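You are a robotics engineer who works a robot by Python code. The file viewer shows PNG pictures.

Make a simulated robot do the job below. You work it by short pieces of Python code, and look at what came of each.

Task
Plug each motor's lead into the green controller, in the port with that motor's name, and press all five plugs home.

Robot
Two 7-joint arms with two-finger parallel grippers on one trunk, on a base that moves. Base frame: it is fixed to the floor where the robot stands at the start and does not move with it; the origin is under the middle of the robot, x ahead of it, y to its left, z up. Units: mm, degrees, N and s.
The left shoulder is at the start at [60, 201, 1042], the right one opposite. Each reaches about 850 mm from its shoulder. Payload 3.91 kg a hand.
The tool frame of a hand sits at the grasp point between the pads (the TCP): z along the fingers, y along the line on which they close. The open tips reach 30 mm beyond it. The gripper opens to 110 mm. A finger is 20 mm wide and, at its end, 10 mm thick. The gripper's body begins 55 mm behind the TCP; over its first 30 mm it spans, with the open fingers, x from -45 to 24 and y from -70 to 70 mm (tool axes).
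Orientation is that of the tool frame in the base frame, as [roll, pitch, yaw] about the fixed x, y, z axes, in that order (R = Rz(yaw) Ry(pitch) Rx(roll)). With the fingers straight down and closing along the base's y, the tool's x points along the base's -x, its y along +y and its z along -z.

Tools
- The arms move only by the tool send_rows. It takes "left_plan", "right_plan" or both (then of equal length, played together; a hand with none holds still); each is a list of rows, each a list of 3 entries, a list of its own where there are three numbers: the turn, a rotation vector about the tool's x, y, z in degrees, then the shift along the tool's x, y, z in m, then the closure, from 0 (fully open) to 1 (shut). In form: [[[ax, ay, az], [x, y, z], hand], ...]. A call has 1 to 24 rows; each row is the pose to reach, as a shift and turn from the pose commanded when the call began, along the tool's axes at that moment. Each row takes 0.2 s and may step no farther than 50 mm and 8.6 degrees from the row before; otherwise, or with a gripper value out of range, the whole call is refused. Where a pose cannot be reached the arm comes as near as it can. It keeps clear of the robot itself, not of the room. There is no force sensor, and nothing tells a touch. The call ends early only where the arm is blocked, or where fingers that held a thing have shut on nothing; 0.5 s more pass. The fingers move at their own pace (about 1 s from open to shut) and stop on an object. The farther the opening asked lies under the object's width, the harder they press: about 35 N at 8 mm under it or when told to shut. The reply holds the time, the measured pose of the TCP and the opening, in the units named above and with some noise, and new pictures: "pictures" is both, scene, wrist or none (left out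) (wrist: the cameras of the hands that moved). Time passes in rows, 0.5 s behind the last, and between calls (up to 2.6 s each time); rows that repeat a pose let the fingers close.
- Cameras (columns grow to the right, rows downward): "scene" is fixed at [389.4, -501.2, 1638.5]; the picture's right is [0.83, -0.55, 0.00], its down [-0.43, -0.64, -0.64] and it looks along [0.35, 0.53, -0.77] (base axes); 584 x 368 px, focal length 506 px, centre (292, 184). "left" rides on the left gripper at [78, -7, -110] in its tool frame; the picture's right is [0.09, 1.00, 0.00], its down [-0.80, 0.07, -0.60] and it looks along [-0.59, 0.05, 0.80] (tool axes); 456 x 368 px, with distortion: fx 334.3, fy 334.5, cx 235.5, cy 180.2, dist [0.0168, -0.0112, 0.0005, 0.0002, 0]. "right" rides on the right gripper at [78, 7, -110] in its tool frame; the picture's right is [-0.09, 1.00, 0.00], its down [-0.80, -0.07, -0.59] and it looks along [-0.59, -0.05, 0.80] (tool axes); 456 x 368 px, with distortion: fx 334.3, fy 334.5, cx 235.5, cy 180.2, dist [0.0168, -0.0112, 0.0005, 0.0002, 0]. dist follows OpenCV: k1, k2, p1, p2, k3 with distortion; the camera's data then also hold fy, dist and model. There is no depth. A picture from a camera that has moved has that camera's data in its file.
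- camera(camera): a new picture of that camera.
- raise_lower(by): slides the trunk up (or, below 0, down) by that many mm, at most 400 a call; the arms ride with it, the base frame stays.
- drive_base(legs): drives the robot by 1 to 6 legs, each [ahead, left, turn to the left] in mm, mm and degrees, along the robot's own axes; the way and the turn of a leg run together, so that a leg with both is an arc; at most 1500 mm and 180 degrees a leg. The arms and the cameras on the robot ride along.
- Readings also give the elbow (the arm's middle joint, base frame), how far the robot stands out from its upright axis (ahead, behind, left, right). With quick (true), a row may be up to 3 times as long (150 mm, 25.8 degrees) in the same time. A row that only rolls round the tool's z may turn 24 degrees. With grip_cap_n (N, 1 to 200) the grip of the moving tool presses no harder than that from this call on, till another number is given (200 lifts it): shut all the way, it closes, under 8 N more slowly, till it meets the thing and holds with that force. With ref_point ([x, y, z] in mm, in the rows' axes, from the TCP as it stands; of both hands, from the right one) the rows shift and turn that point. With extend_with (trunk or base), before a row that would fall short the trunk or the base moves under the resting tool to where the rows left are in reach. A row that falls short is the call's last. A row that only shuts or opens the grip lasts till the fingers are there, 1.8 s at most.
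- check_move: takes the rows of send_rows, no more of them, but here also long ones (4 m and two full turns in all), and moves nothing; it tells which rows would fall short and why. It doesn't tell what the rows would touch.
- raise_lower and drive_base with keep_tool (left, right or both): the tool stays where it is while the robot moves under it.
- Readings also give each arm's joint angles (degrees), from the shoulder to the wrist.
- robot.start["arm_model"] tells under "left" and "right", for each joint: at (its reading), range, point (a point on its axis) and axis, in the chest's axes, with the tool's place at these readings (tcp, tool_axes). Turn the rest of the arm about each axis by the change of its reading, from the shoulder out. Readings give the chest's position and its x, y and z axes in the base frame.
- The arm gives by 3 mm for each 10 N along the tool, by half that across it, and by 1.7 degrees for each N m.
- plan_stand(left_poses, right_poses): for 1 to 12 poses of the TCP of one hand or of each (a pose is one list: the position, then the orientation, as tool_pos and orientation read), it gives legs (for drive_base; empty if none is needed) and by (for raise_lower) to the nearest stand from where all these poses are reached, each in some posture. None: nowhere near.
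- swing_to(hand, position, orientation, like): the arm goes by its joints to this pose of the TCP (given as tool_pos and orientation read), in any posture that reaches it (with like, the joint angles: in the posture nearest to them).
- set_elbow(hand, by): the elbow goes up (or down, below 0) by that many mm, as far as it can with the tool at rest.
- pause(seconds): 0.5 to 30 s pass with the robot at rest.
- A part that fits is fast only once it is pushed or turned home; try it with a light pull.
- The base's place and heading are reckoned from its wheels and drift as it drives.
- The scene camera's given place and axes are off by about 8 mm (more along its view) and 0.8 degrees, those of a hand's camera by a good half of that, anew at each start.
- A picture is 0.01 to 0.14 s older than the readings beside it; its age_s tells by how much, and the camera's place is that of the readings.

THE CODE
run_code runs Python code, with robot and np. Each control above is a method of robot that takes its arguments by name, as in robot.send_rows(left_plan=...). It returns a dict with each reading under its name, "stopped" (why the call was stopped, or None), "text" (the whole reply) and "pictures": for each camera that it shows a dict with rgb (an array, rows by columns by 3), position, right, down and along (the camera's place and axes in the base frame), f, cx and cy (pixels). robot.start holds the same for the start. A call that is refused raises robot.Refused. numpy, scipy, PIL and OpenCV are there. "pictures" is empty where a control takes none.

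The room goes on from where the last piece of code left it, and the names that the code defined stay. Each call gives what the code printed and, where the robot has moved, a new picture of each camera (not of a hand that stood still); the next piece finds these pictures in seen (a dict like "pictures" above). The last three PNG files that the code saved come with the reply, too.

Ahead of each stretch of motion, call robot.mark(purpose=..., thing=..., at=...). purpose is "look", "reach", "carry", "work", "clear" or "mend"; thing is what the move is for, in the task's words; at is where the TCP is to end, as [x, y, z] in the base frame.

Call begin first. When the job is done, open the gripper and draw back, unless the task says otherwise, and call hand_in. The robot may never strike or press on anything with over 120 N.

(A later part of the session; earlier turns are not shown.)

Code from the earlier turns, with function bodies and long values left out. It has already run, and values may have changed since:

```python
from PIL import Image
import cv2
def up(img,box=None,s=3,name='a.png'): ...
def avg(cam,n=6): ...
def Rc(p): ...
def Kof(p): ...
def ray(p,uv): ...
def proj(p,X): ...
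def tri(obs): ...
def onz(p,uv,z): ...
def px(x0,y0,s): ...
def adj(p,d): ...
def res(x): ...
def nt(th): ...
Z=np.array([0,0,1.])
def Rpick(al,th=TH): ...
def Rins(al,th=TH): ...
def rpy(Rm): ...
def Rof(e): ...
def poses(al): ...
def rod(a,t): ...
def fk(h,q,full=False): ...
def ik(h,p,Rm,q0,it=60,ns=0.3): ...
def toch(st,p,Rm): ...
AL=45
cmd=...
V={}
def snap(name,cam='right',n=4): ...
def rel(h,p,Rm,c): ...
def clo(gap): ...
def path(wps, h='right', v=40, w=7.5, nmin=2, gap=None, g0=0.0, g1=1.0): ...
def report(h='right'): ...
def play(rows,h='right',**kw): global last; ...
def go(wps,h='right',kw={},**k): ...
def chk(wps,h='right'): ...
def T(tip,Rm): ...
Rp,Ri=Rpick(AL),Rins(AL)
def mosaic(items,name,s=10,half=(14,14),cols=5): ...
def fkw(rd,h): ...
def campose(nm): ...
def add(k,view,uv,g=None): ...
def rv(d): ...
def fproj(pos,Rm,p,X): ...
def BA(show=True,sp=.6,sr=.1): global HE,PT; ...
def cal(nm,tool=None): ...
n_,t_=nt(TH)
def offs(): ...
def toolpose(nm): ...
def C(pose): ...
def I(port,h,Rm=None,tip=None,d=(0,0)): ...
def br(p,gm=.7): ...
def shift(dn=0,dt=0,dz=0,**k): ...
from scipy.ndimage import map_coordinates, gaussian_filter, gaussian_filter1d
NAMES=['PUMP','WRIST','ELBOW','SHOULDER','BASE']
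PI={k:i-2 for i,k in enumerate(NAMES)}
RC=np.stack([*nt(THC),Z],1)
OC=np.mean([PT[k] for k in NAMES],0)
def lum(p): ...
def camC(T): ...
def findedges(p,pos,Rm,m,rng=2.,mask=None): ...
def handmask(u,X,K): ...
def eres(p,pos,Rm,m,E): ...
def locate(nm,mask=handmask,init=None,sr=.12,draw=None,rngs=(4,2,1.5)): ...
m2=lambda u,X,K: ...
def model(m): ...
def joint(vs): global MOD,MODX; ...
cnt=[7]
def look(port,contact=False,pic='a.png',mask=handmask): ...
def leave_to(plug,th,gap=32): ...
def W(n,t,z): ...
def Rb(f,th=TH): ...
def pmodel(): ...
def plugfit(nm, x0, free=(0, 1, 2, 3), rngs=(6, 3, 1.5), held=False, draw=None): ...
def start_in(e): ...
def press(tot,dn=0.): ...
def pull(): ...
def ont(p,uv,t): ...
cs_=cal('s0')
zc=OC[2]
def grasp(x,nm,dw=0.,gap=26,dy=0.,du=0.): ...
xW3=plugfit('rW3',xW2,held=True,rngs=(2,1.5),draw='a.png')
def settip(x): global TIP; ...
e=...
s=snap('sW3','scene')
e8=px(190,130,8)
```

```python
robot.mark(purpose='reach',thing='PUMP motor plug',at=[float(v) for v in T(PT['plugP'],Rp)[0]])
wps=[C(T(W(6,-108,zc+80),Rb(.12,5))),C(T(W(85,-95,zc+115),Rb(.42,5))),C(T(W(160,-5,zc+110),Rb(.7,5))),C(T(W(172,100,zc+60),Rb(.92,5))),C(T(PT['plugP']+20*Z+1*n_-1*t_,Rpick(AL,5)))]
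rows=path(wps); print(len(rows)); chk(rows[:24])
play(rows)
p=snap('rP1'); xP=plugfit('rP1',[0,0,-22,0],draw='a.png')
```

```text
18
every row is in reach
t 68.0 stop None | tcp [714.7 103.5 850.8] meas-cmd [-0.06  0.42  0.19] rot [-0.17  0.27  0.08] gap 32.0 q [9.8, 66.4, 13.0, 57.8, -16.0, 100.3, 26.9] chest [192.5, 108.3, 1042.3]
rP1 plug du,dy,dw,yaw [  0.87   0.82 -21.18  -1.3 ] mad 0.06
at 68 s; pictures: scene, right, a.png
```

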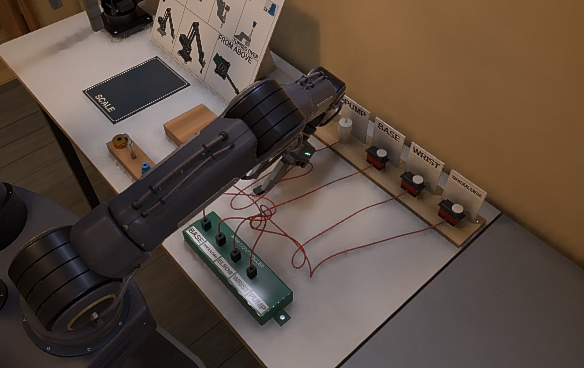

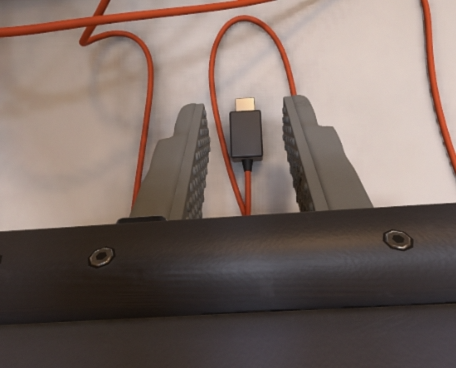

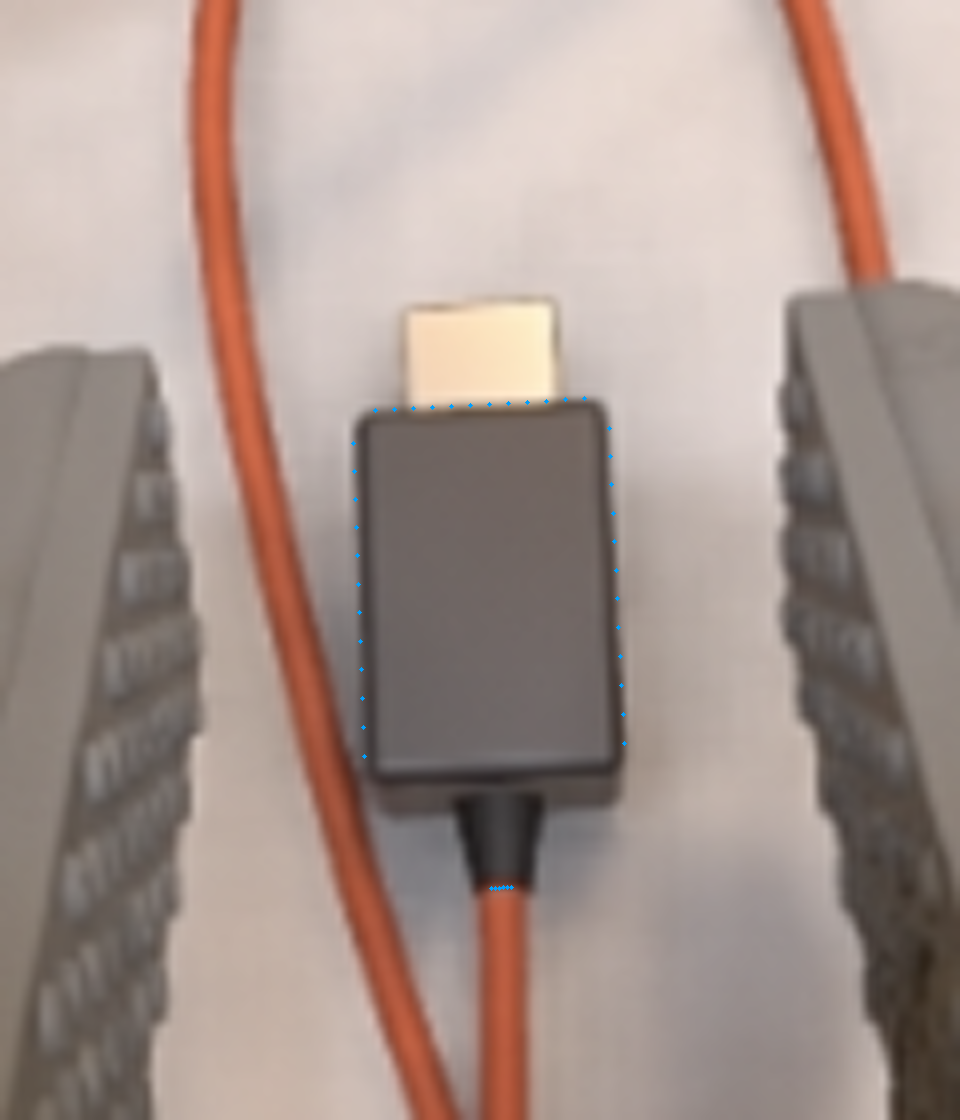

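```python
xP2=grasp(xP,'rP2',dw=2.9,du=-1,gap=24)
```

```text
t 69.4 stop None | tcp [712.1 101.1 831.4] meas-cmd [-0.71 -1.2   0.08] rot [ 0.28  0.01 -0.24] gap 14.8 q [10.8, 67.6, 12.6, 58.6, -15.8, 97.8, 26.7] chest [192.5, 108.3, 1042.3]
rP2 plug du,dy,dw,yaw [-2.69  0.5  -1.9  -0.7 ] mad 0.23
rP2 plug du,dy,dw,yaw [-2.78  0.45 -1.6  -0.6 ] mad 0.15
at 69 s; pictures: scene, right, a.png
```

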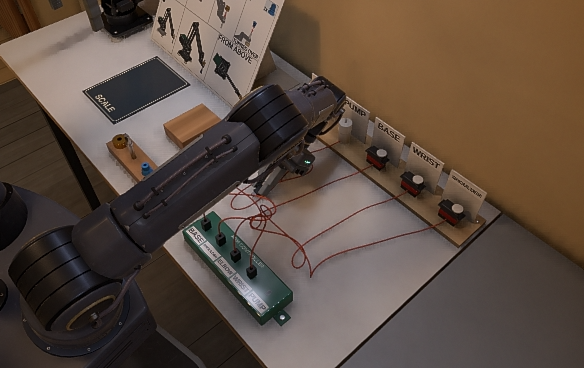

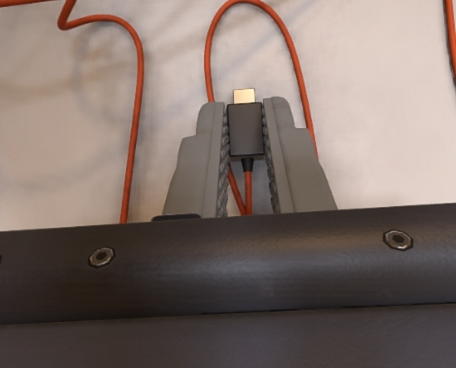

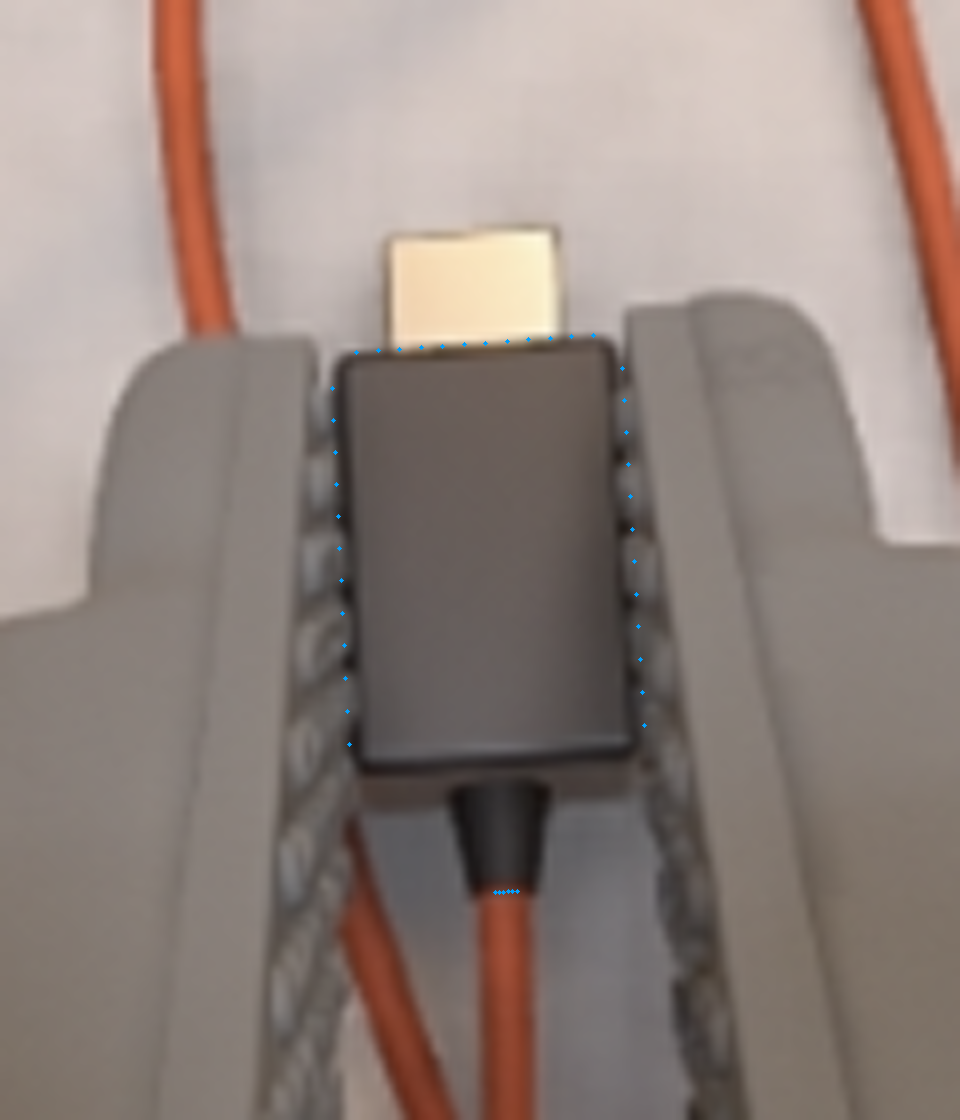

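```python
cur='PUMP'; Rw=settip(xP2)
robot.mark(purpose='carry',thing='PUMP motor plug',at=[float(v) for v in I(cur,0)[0]])
p0,R0=cmd['right']
rows=path([(p0+45*Z+6*n_,R0),C(T(W(160,20,zc+100),Rb(.76,5))),C(T(W(100,-95,zc+115),Rb(.45,5))),C(T(W(12,-102,zc+85),Rb(.14,5))),C(I(cur,24,Rw,d=(.8,.5)))])
rows+=[(*C(I(cur,h,Rw,d=(.9,.6))),1) for h in (14,8,5)]
print(len(rows)); chk(rows[:24]); play(rows)
e=look(cur); plugfit('r%d'%cnt[0],xP2,held=True,rngs=(3,1.5))
```

```text
TIP [ 7.6   0.44 45.58]
22
every row is in reach
t 74.3 stop None | tcp [ 584.7 -152.3  876. ] meas-cmd [-1.01 -1.31  1.38] rot [-0.11  0.08 -0.09] gap 14.8 q [84.7, 27.4, 32.9, 110.4, 7.7, 60.7, -138.0] chest [192.2, 106.5, 1041.8]
r27 corr [-0.86  0.67 -0.72 -0.08 -0.06 -0.05] +- [0.22 0.28 0.31 0.09 0.11 0.06] n 59 mad 0.06 inl 59
r27 tip-port [-0.51  1.14  4.09] cmd [0.88 0.57 5.  ] rot [-0.15 -0.45 -0.02]
r27 plug du,dy,dw,yaw [-2.44  0.57 -2.63 -0.79] mad 0.23
at 74 s; pictures: scene, right, a.png
```

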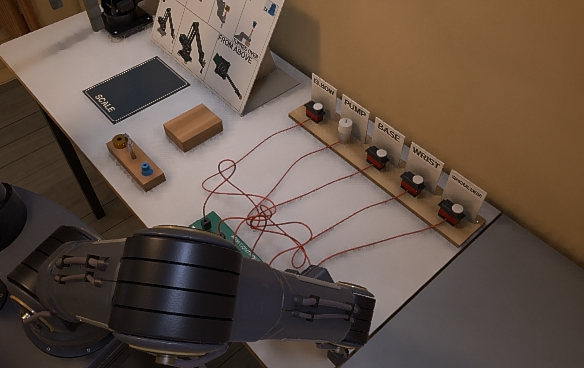

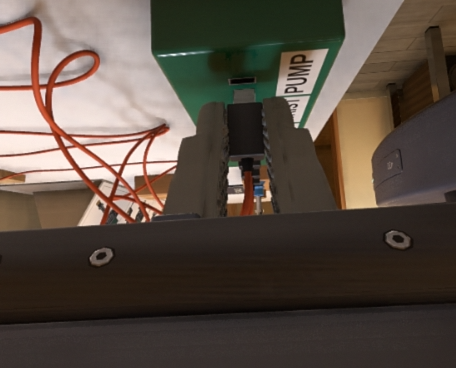

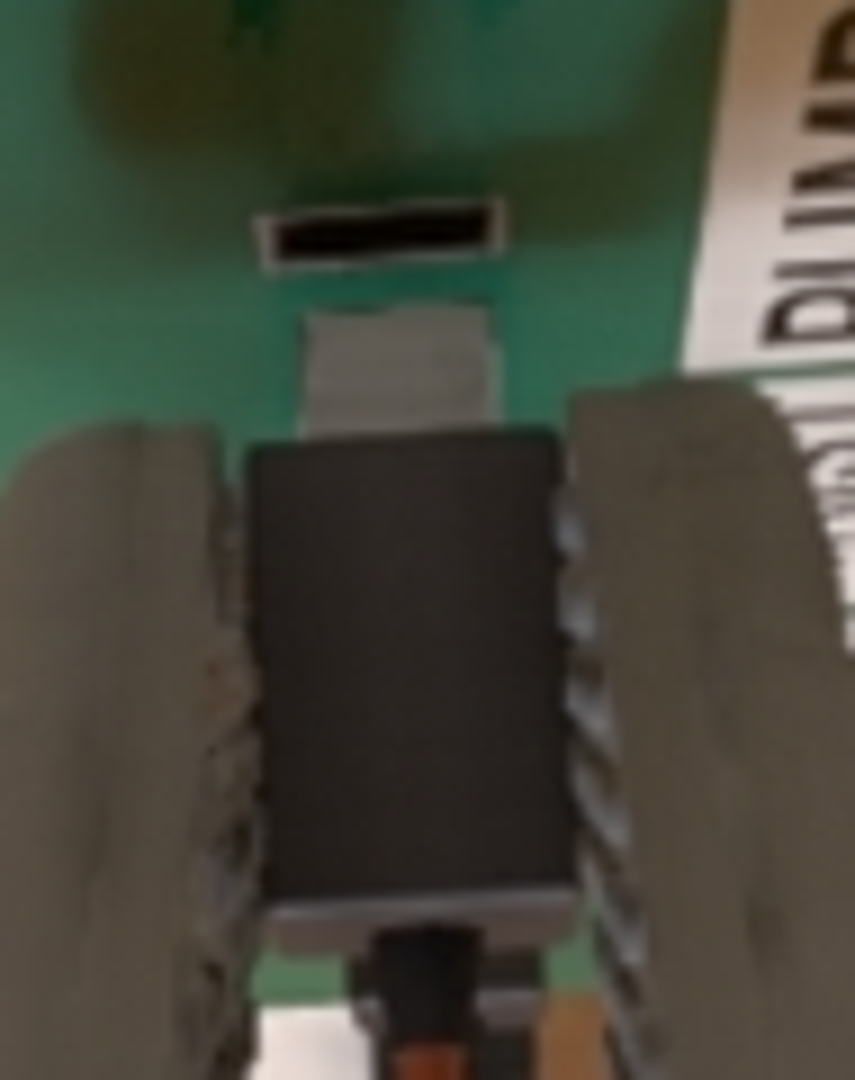

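```python
e=start_in(e+[.35,0,0])
```

```text
t 75.3 stop None | tcp [ 585.9 -153.9  868.1] meas-cmd [-0.04 -2.37  0.77] rot [-0.01  0.09  0.01] gap 14.8 q [84.5, 28.6, 32.5, 110.0, 7.3, 60.1, -138.2] chest [192.1, 106.6, 1041.9]
r28 corr [-0.7   0.82  0.3  -0.03 -0.01 -0.06] +- [0.23 0.43 0.37 0.09 0.12 0.08] n 44 mad 0.05 inl 44
r28 tip-port [ 0.03  0.67 -2.23] cmd [ 1.02 -0.   -2.29] rot [ 0.06 -0.49  0.04]
at 75 s; pictures: scene, right, a.png
```

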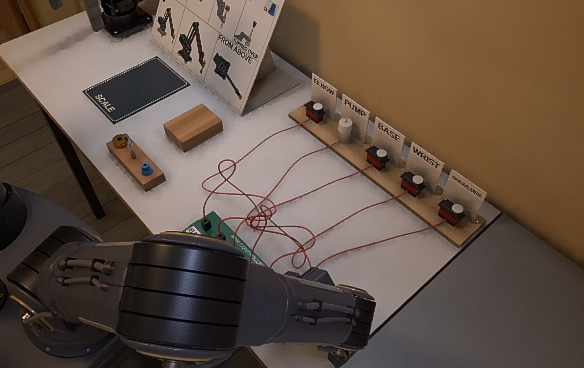

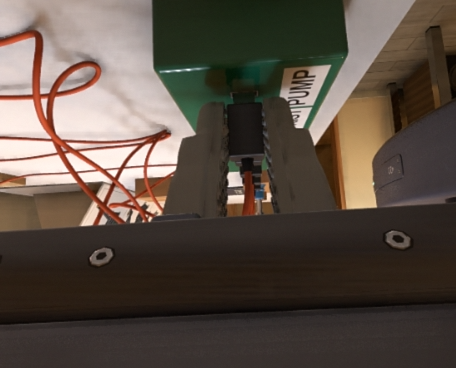

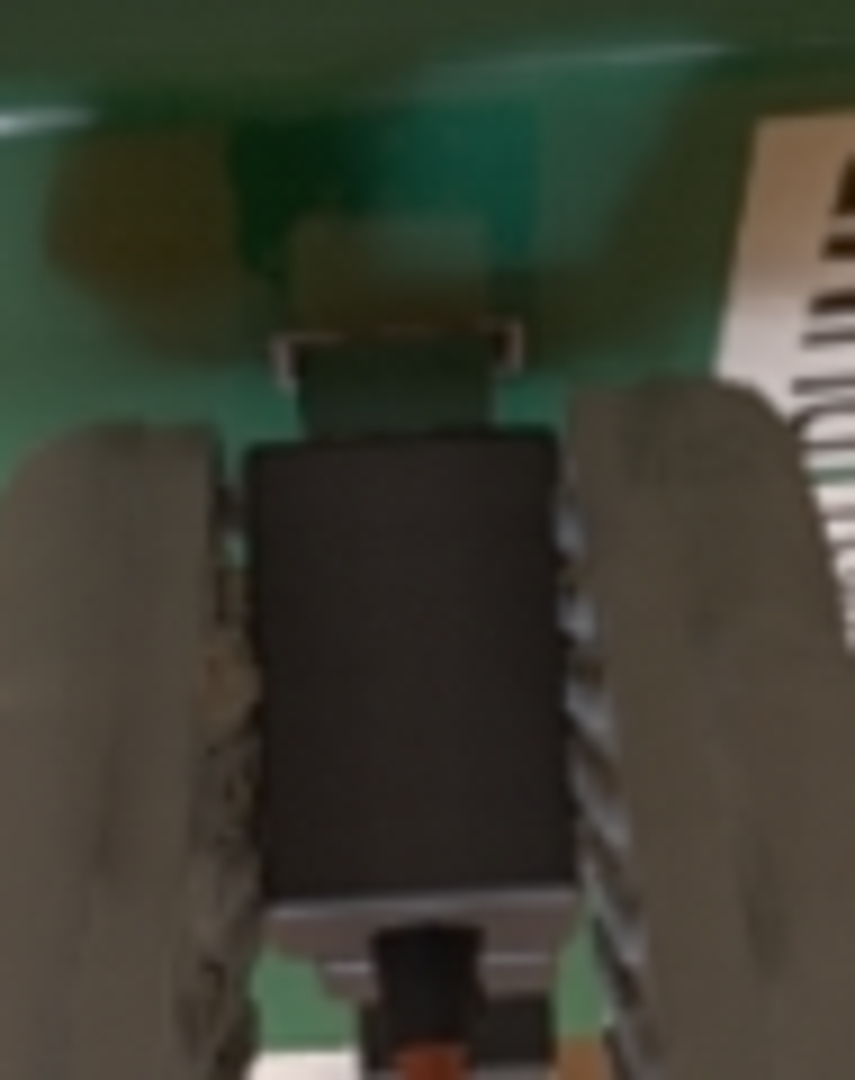

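```python
e=press(10.5,0)
if e[2]<-8.0: e=pull()
plugfit('r%d'%cnt[0],xP2,held=True,rngs=(3,1.5))
```

```text
t 76.6 stop None | tcp [ 585.5 -152.8  862.5] meas-cmd [-0.29 -2.26  5.67] rot [0.4  0.09 0.04] gap 14.8 q [84.2, 30.0, 32.2, 109.6, 6.8, 59.6, -138.4] chest [189.9, 108.0, 1041.5]
r29 corr [-1.11  0.39  0.22 -0.07  0.   -0.01] +- [0.28 0.58 0.43 0.1  0.12 0.09] n 34 mad 0.05 inl 34
r29 tip-port [ 0.08  0.63 -8.57] cmd [  1.02   1.   -12.79] rot [ 0.3  -0.53  0.13]
t 77.2 stop None | tcp [ 585.5 -152.5  862.7] meas-cmd [-0.41 -1.17 -0.42] rot [-0.03  0.23  0.05] gap 14.8 q [84.2, 29.5, 32.2, 109.9, 6.8, 59.3, -138.2] chest [191.9, 107.6, 1041.8]
r30 corr [-0.26  0.28 -0.71 -0.08 -0.02 -0.04] +- [0.28 0.6  0.44 0.1  0.12 0.1 ] n 34 mad 0.06 inl 34
r30 tip-port [ 0.01  0.71 -8.67] cmd [ 1.02  0.2  -6.5 ] rot [-0.08 -0.35  0.14]
r30 plug du,dy,dw,yaw [-2.51  0.76 -2.3  -1.47] mad 0.27
at 77 s; pictures: scene, right, a.png
```

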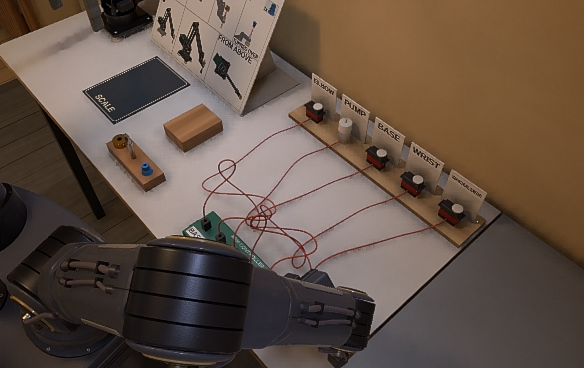

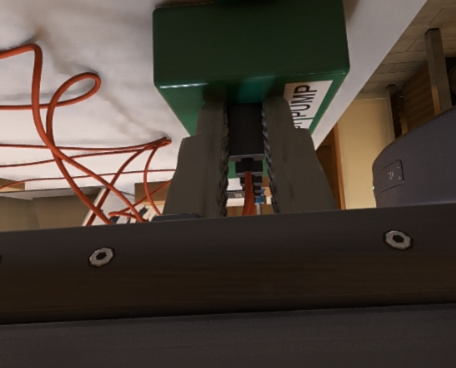

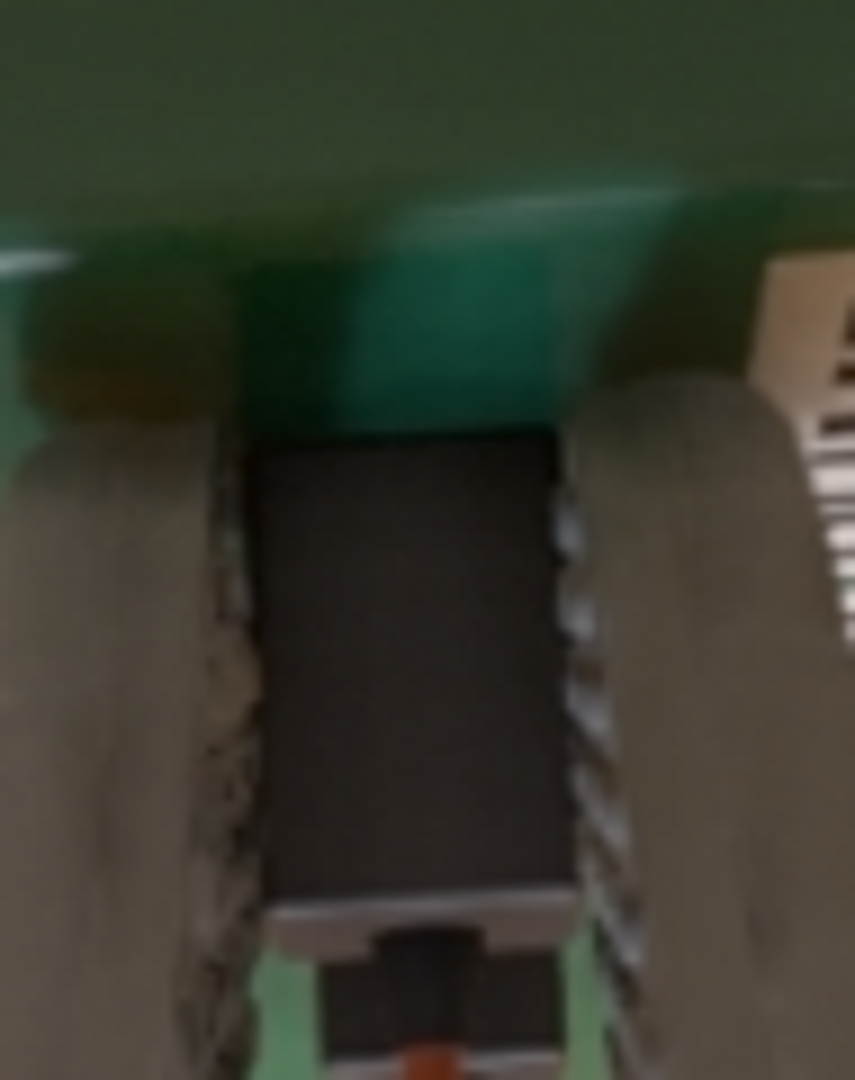

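```python
p0,R0=cmd['right']; p1=p0-1.5*Z; zt_=R0[:,2]
robot.mark(purpose='clear',thing='PUMP motor plug',at=[float(v) for v in p1-165*zt_])
rows=[(p1,R0,clo(32))]*3+[(p1-d*zt_,R0,clo(g_)) for d,g_ in [(12,32),(35,32),(68,36),(102,60),(134,85),(156,110),(165,110)]]
chk(rows); play(rows)
p=snap('rF'); s=snap('sF','scene',6)
up(br(p,.8),(130,0,340,170),6,'a.png'); up(br(s,.8),(160,60,500,350),4,'b.png')
```

```text
every row is in reach
t 79.8 stop None | tcp [ 603.8 -267.4  979.6] meas-cmd [ 0.83 -0.65  1.3 ] rot [-0.02  0.16 -0.12] gap 109.8 q [89.9, 22.2, 31.6, 86.9, 8.3, 90.3, -140.1] chest [191.9, 107.3, 1042.2]
at 80 s; pictures: scene, right, a.png, b.png
```

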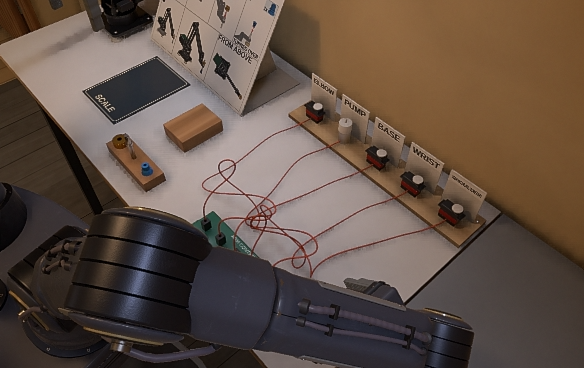

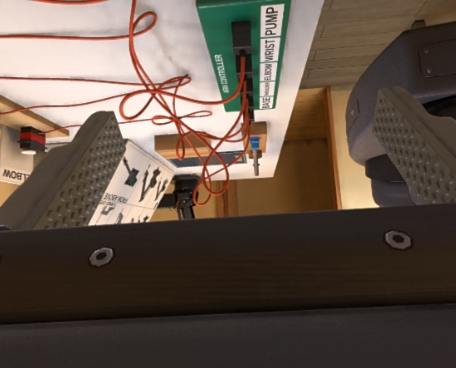

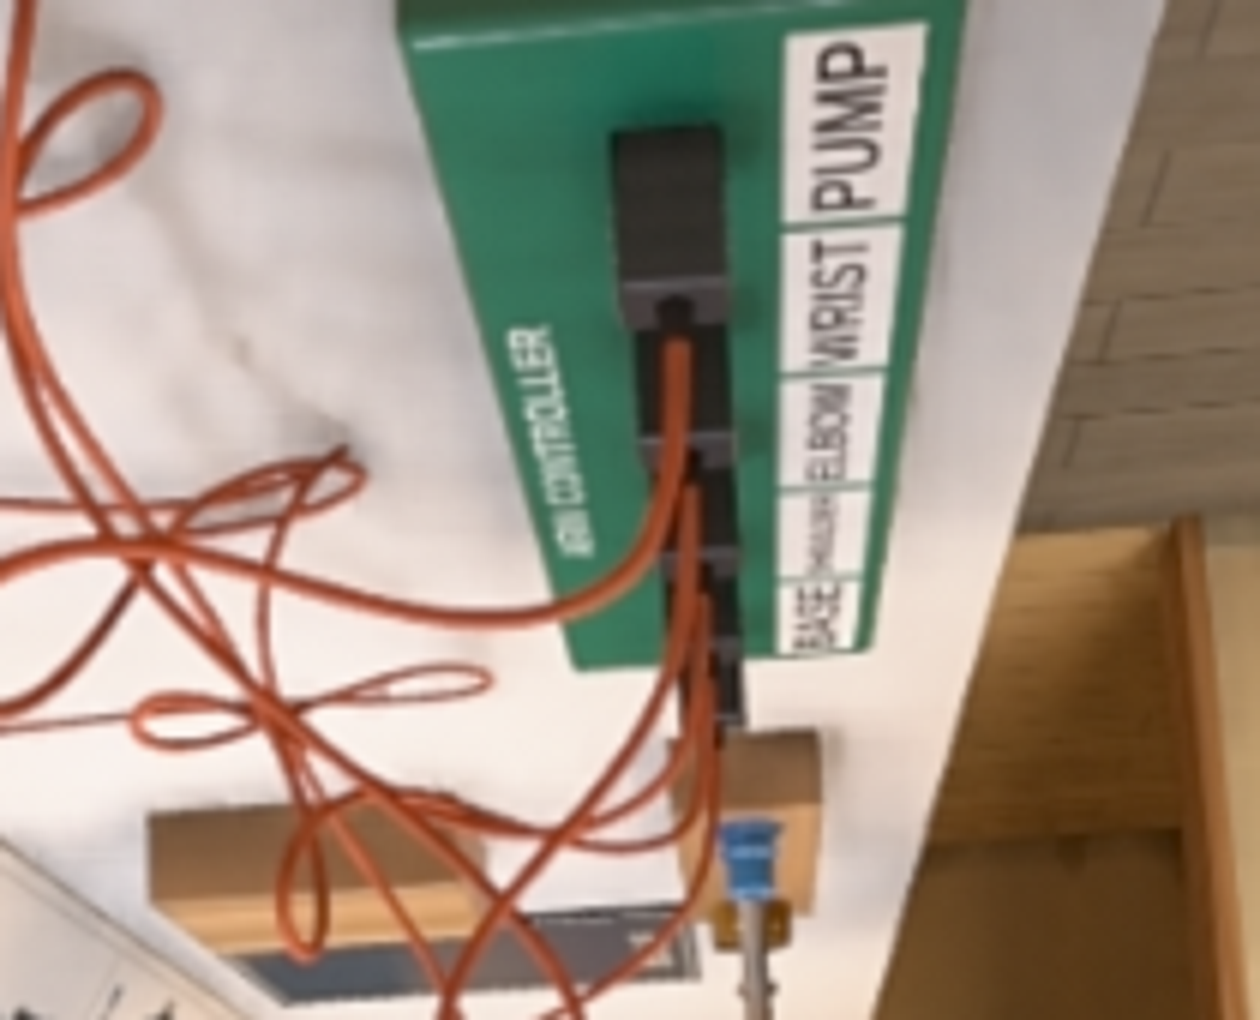

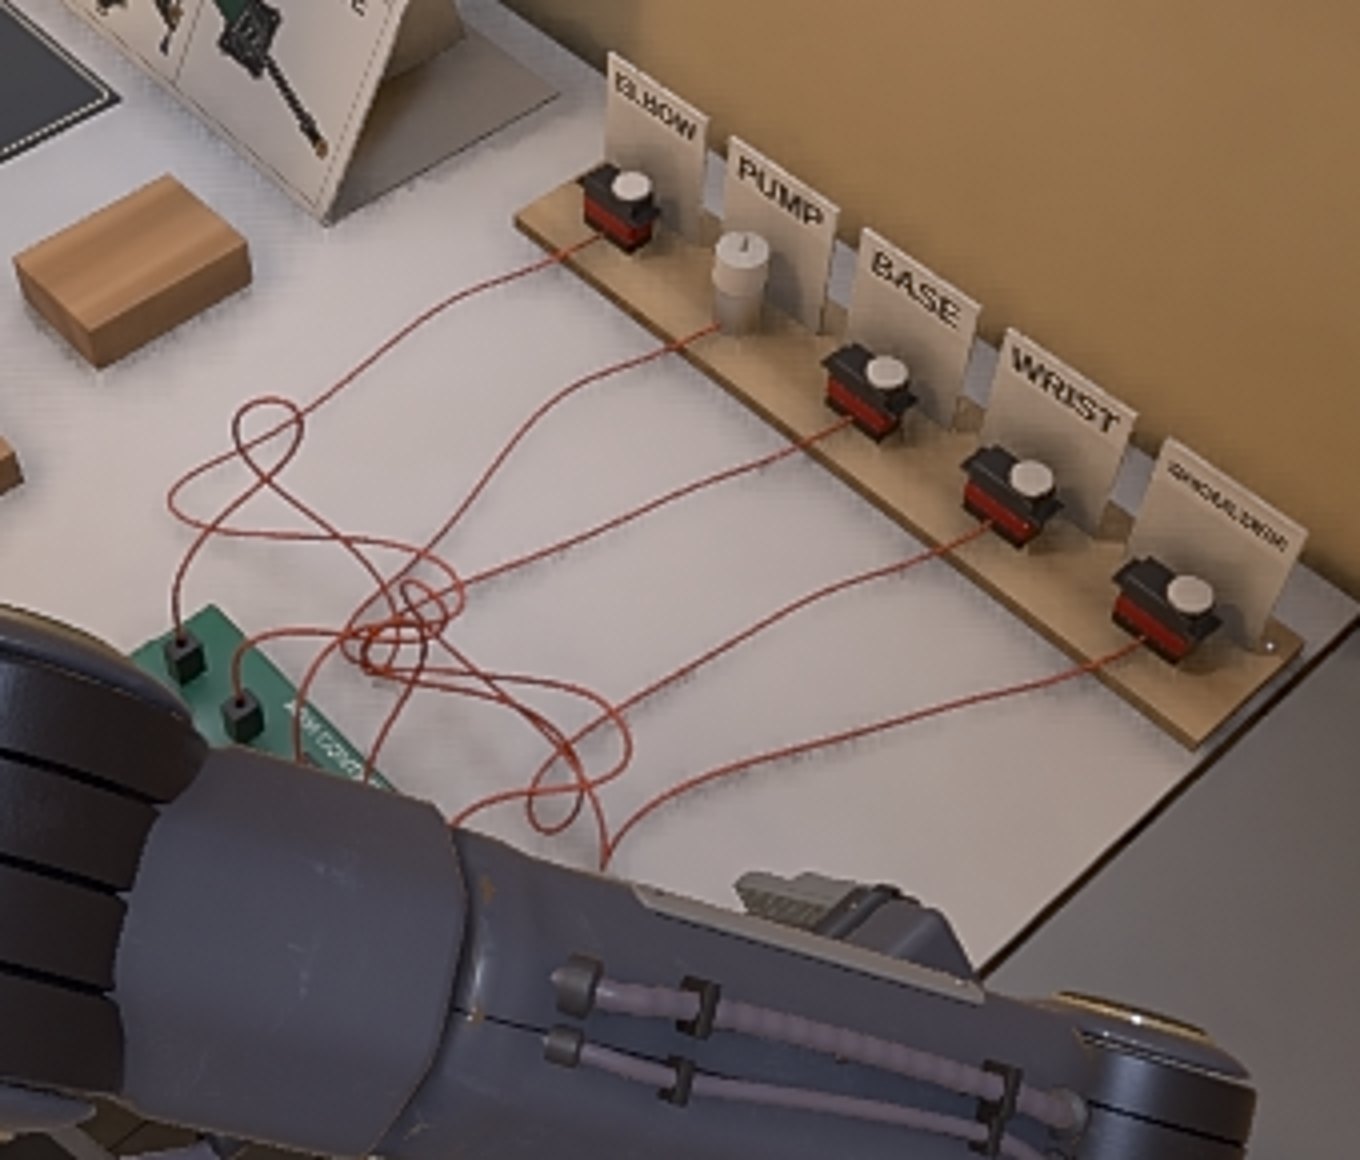

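```python
locate('rF',lambda u,X,K:K==1)
p=V['rF']; pos,Rm=p['camC']; Lm=lum(p)
for k in NAMES:
    hs=np.arange(21,28,.1)
    pr=[map_coordinates(Lm,(fproj(pos,Rm,p,np.array([[n,46*PI[k]-5.5,h-.5] for n in (-6,-5.5,-5)]))-.5).T[::-1],order=3).mean() for h in hs]
    print(k,'top of 24 mm body above the lid: %.1f'%hs[np.argmax(np.gradient(pr))])
```

```text
rF corr [-1.38  0.58 -0.46  0.04  0.   -0.1 ] +- [0.4  0.58 0.79 0.08 0.12 0.03] n 196 mad 0.05 inl 189
PUMP top of 24 mm body above the lid: 23.1
WRIST top of 24 mm body above the lid: 23.1
ELBOW top of 24 mm body above the lid: 22.8
SHOULDER top of 24 mm body above the lid: 22.6
BASE top of 24 mm body above the lid: 26.5
at 80 s; pictures: none, as the robot has not moved
```

```python
hs=np.arange(19,30,.5)
for k in ['SHOULDER','BASE']:
    pr=np.array([map_coordinates(Lm,(fproj(pos,Rm,p,np.array([[n,46*PI[k]-5.5,h-.5] for n in (-6,-5.5,-5)]))-.5).T[::-1],order=3).mean() for h in hs]); print(k,[(float(h),int(v)) for h,v in zip(hs,pr)])
im=cv2.resize(br(V['sF'],.7)[205:255,190:240],None,fx=18,fy=18,interpolation=cv2.INTER_CUBIC)
for k in ['SHOULDER','BASE']:
    for a in proj(cs_,[OC+RC@np.array([n,46*PI[k]+t,z]) for n in(-8,8) for t in(-5.5,5.5) for z in(-.5,23.5)]): cv2.circle(im,(int((a[0]-190)*18),int((a[1]-205)*18)),4,(0,200,255),-1)
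Image.fromarray(im).save('a.png'); up(br(p,.6),(230,80,270,135),18,'b.png')
```

```text
SHOULDER [(19.0, 20), (19.5, 21), (20.0, 21), (20.5, 21), (21.0, 20), (21.5, 21), (22.0, 26), (22.5, 34), (23.0, 44), (23.5, 50), (24.0, 53), (24.5, 53), (25.0, 51), (25.5, 49), (26.0, 47), (26.5, 46), (27.0, 44), (27.5, 40), (28.0, 36), (28.5, 31), (29.0, 27), (29.5, 25)]
BASE [(19.0, 24), (19.5, 24), (20.0, 24), (20.5, 25), (21.0, 25), (21.5, 26), (22.0, 27), (22.5, 30), (23.0, 35), (23.5, 44), (24.0, 53), (24.5, 57), (25.0, 55), (25.5, 52), (26.0, 57), (26.5, 69), (27.0, 81), (27.5, 88), (28.0, 86), (28.5, 81), (29.0, 77), (29.5, 74)]
at 80 s; pictures: a.png, b.png
```

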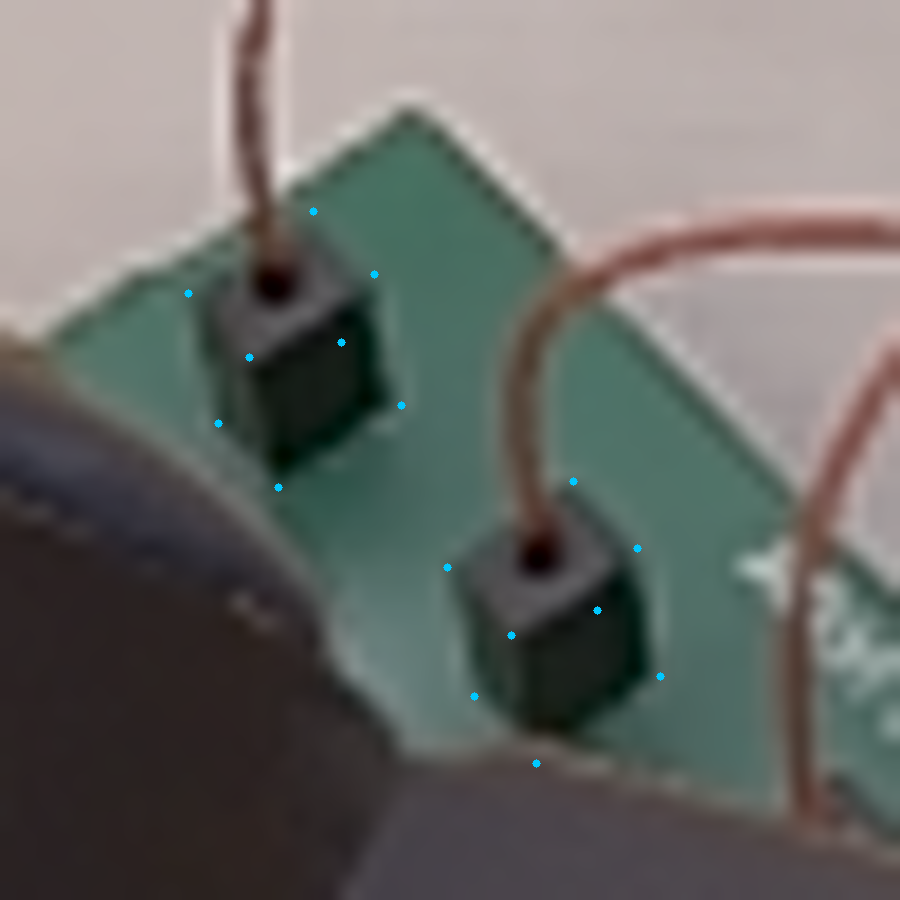

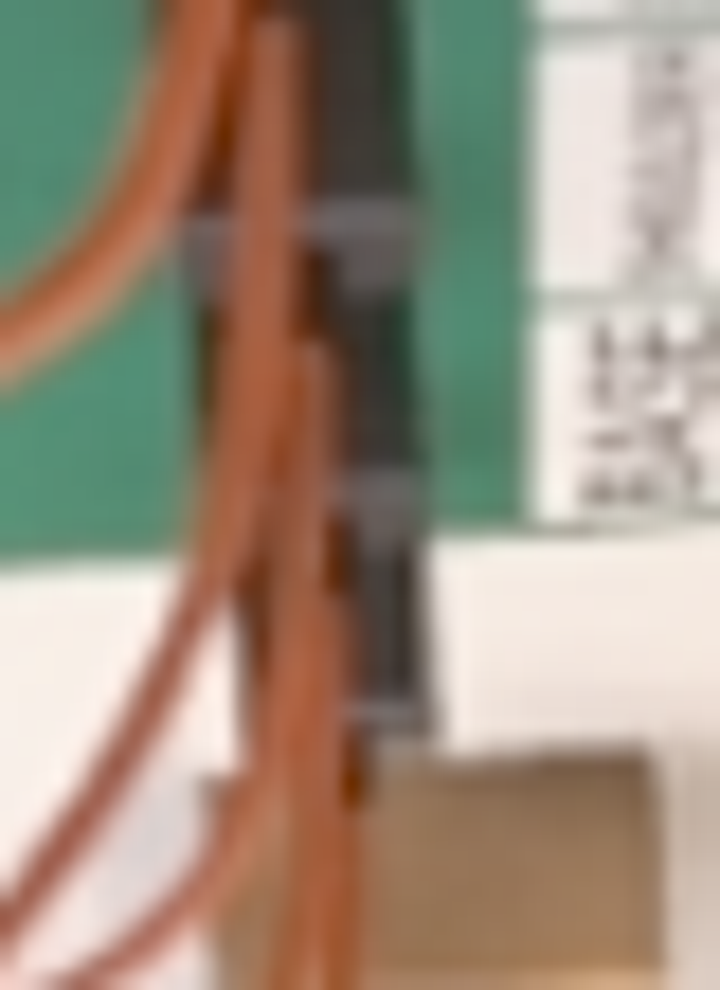

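Request:
hand_in()

```text
Handed in.
```

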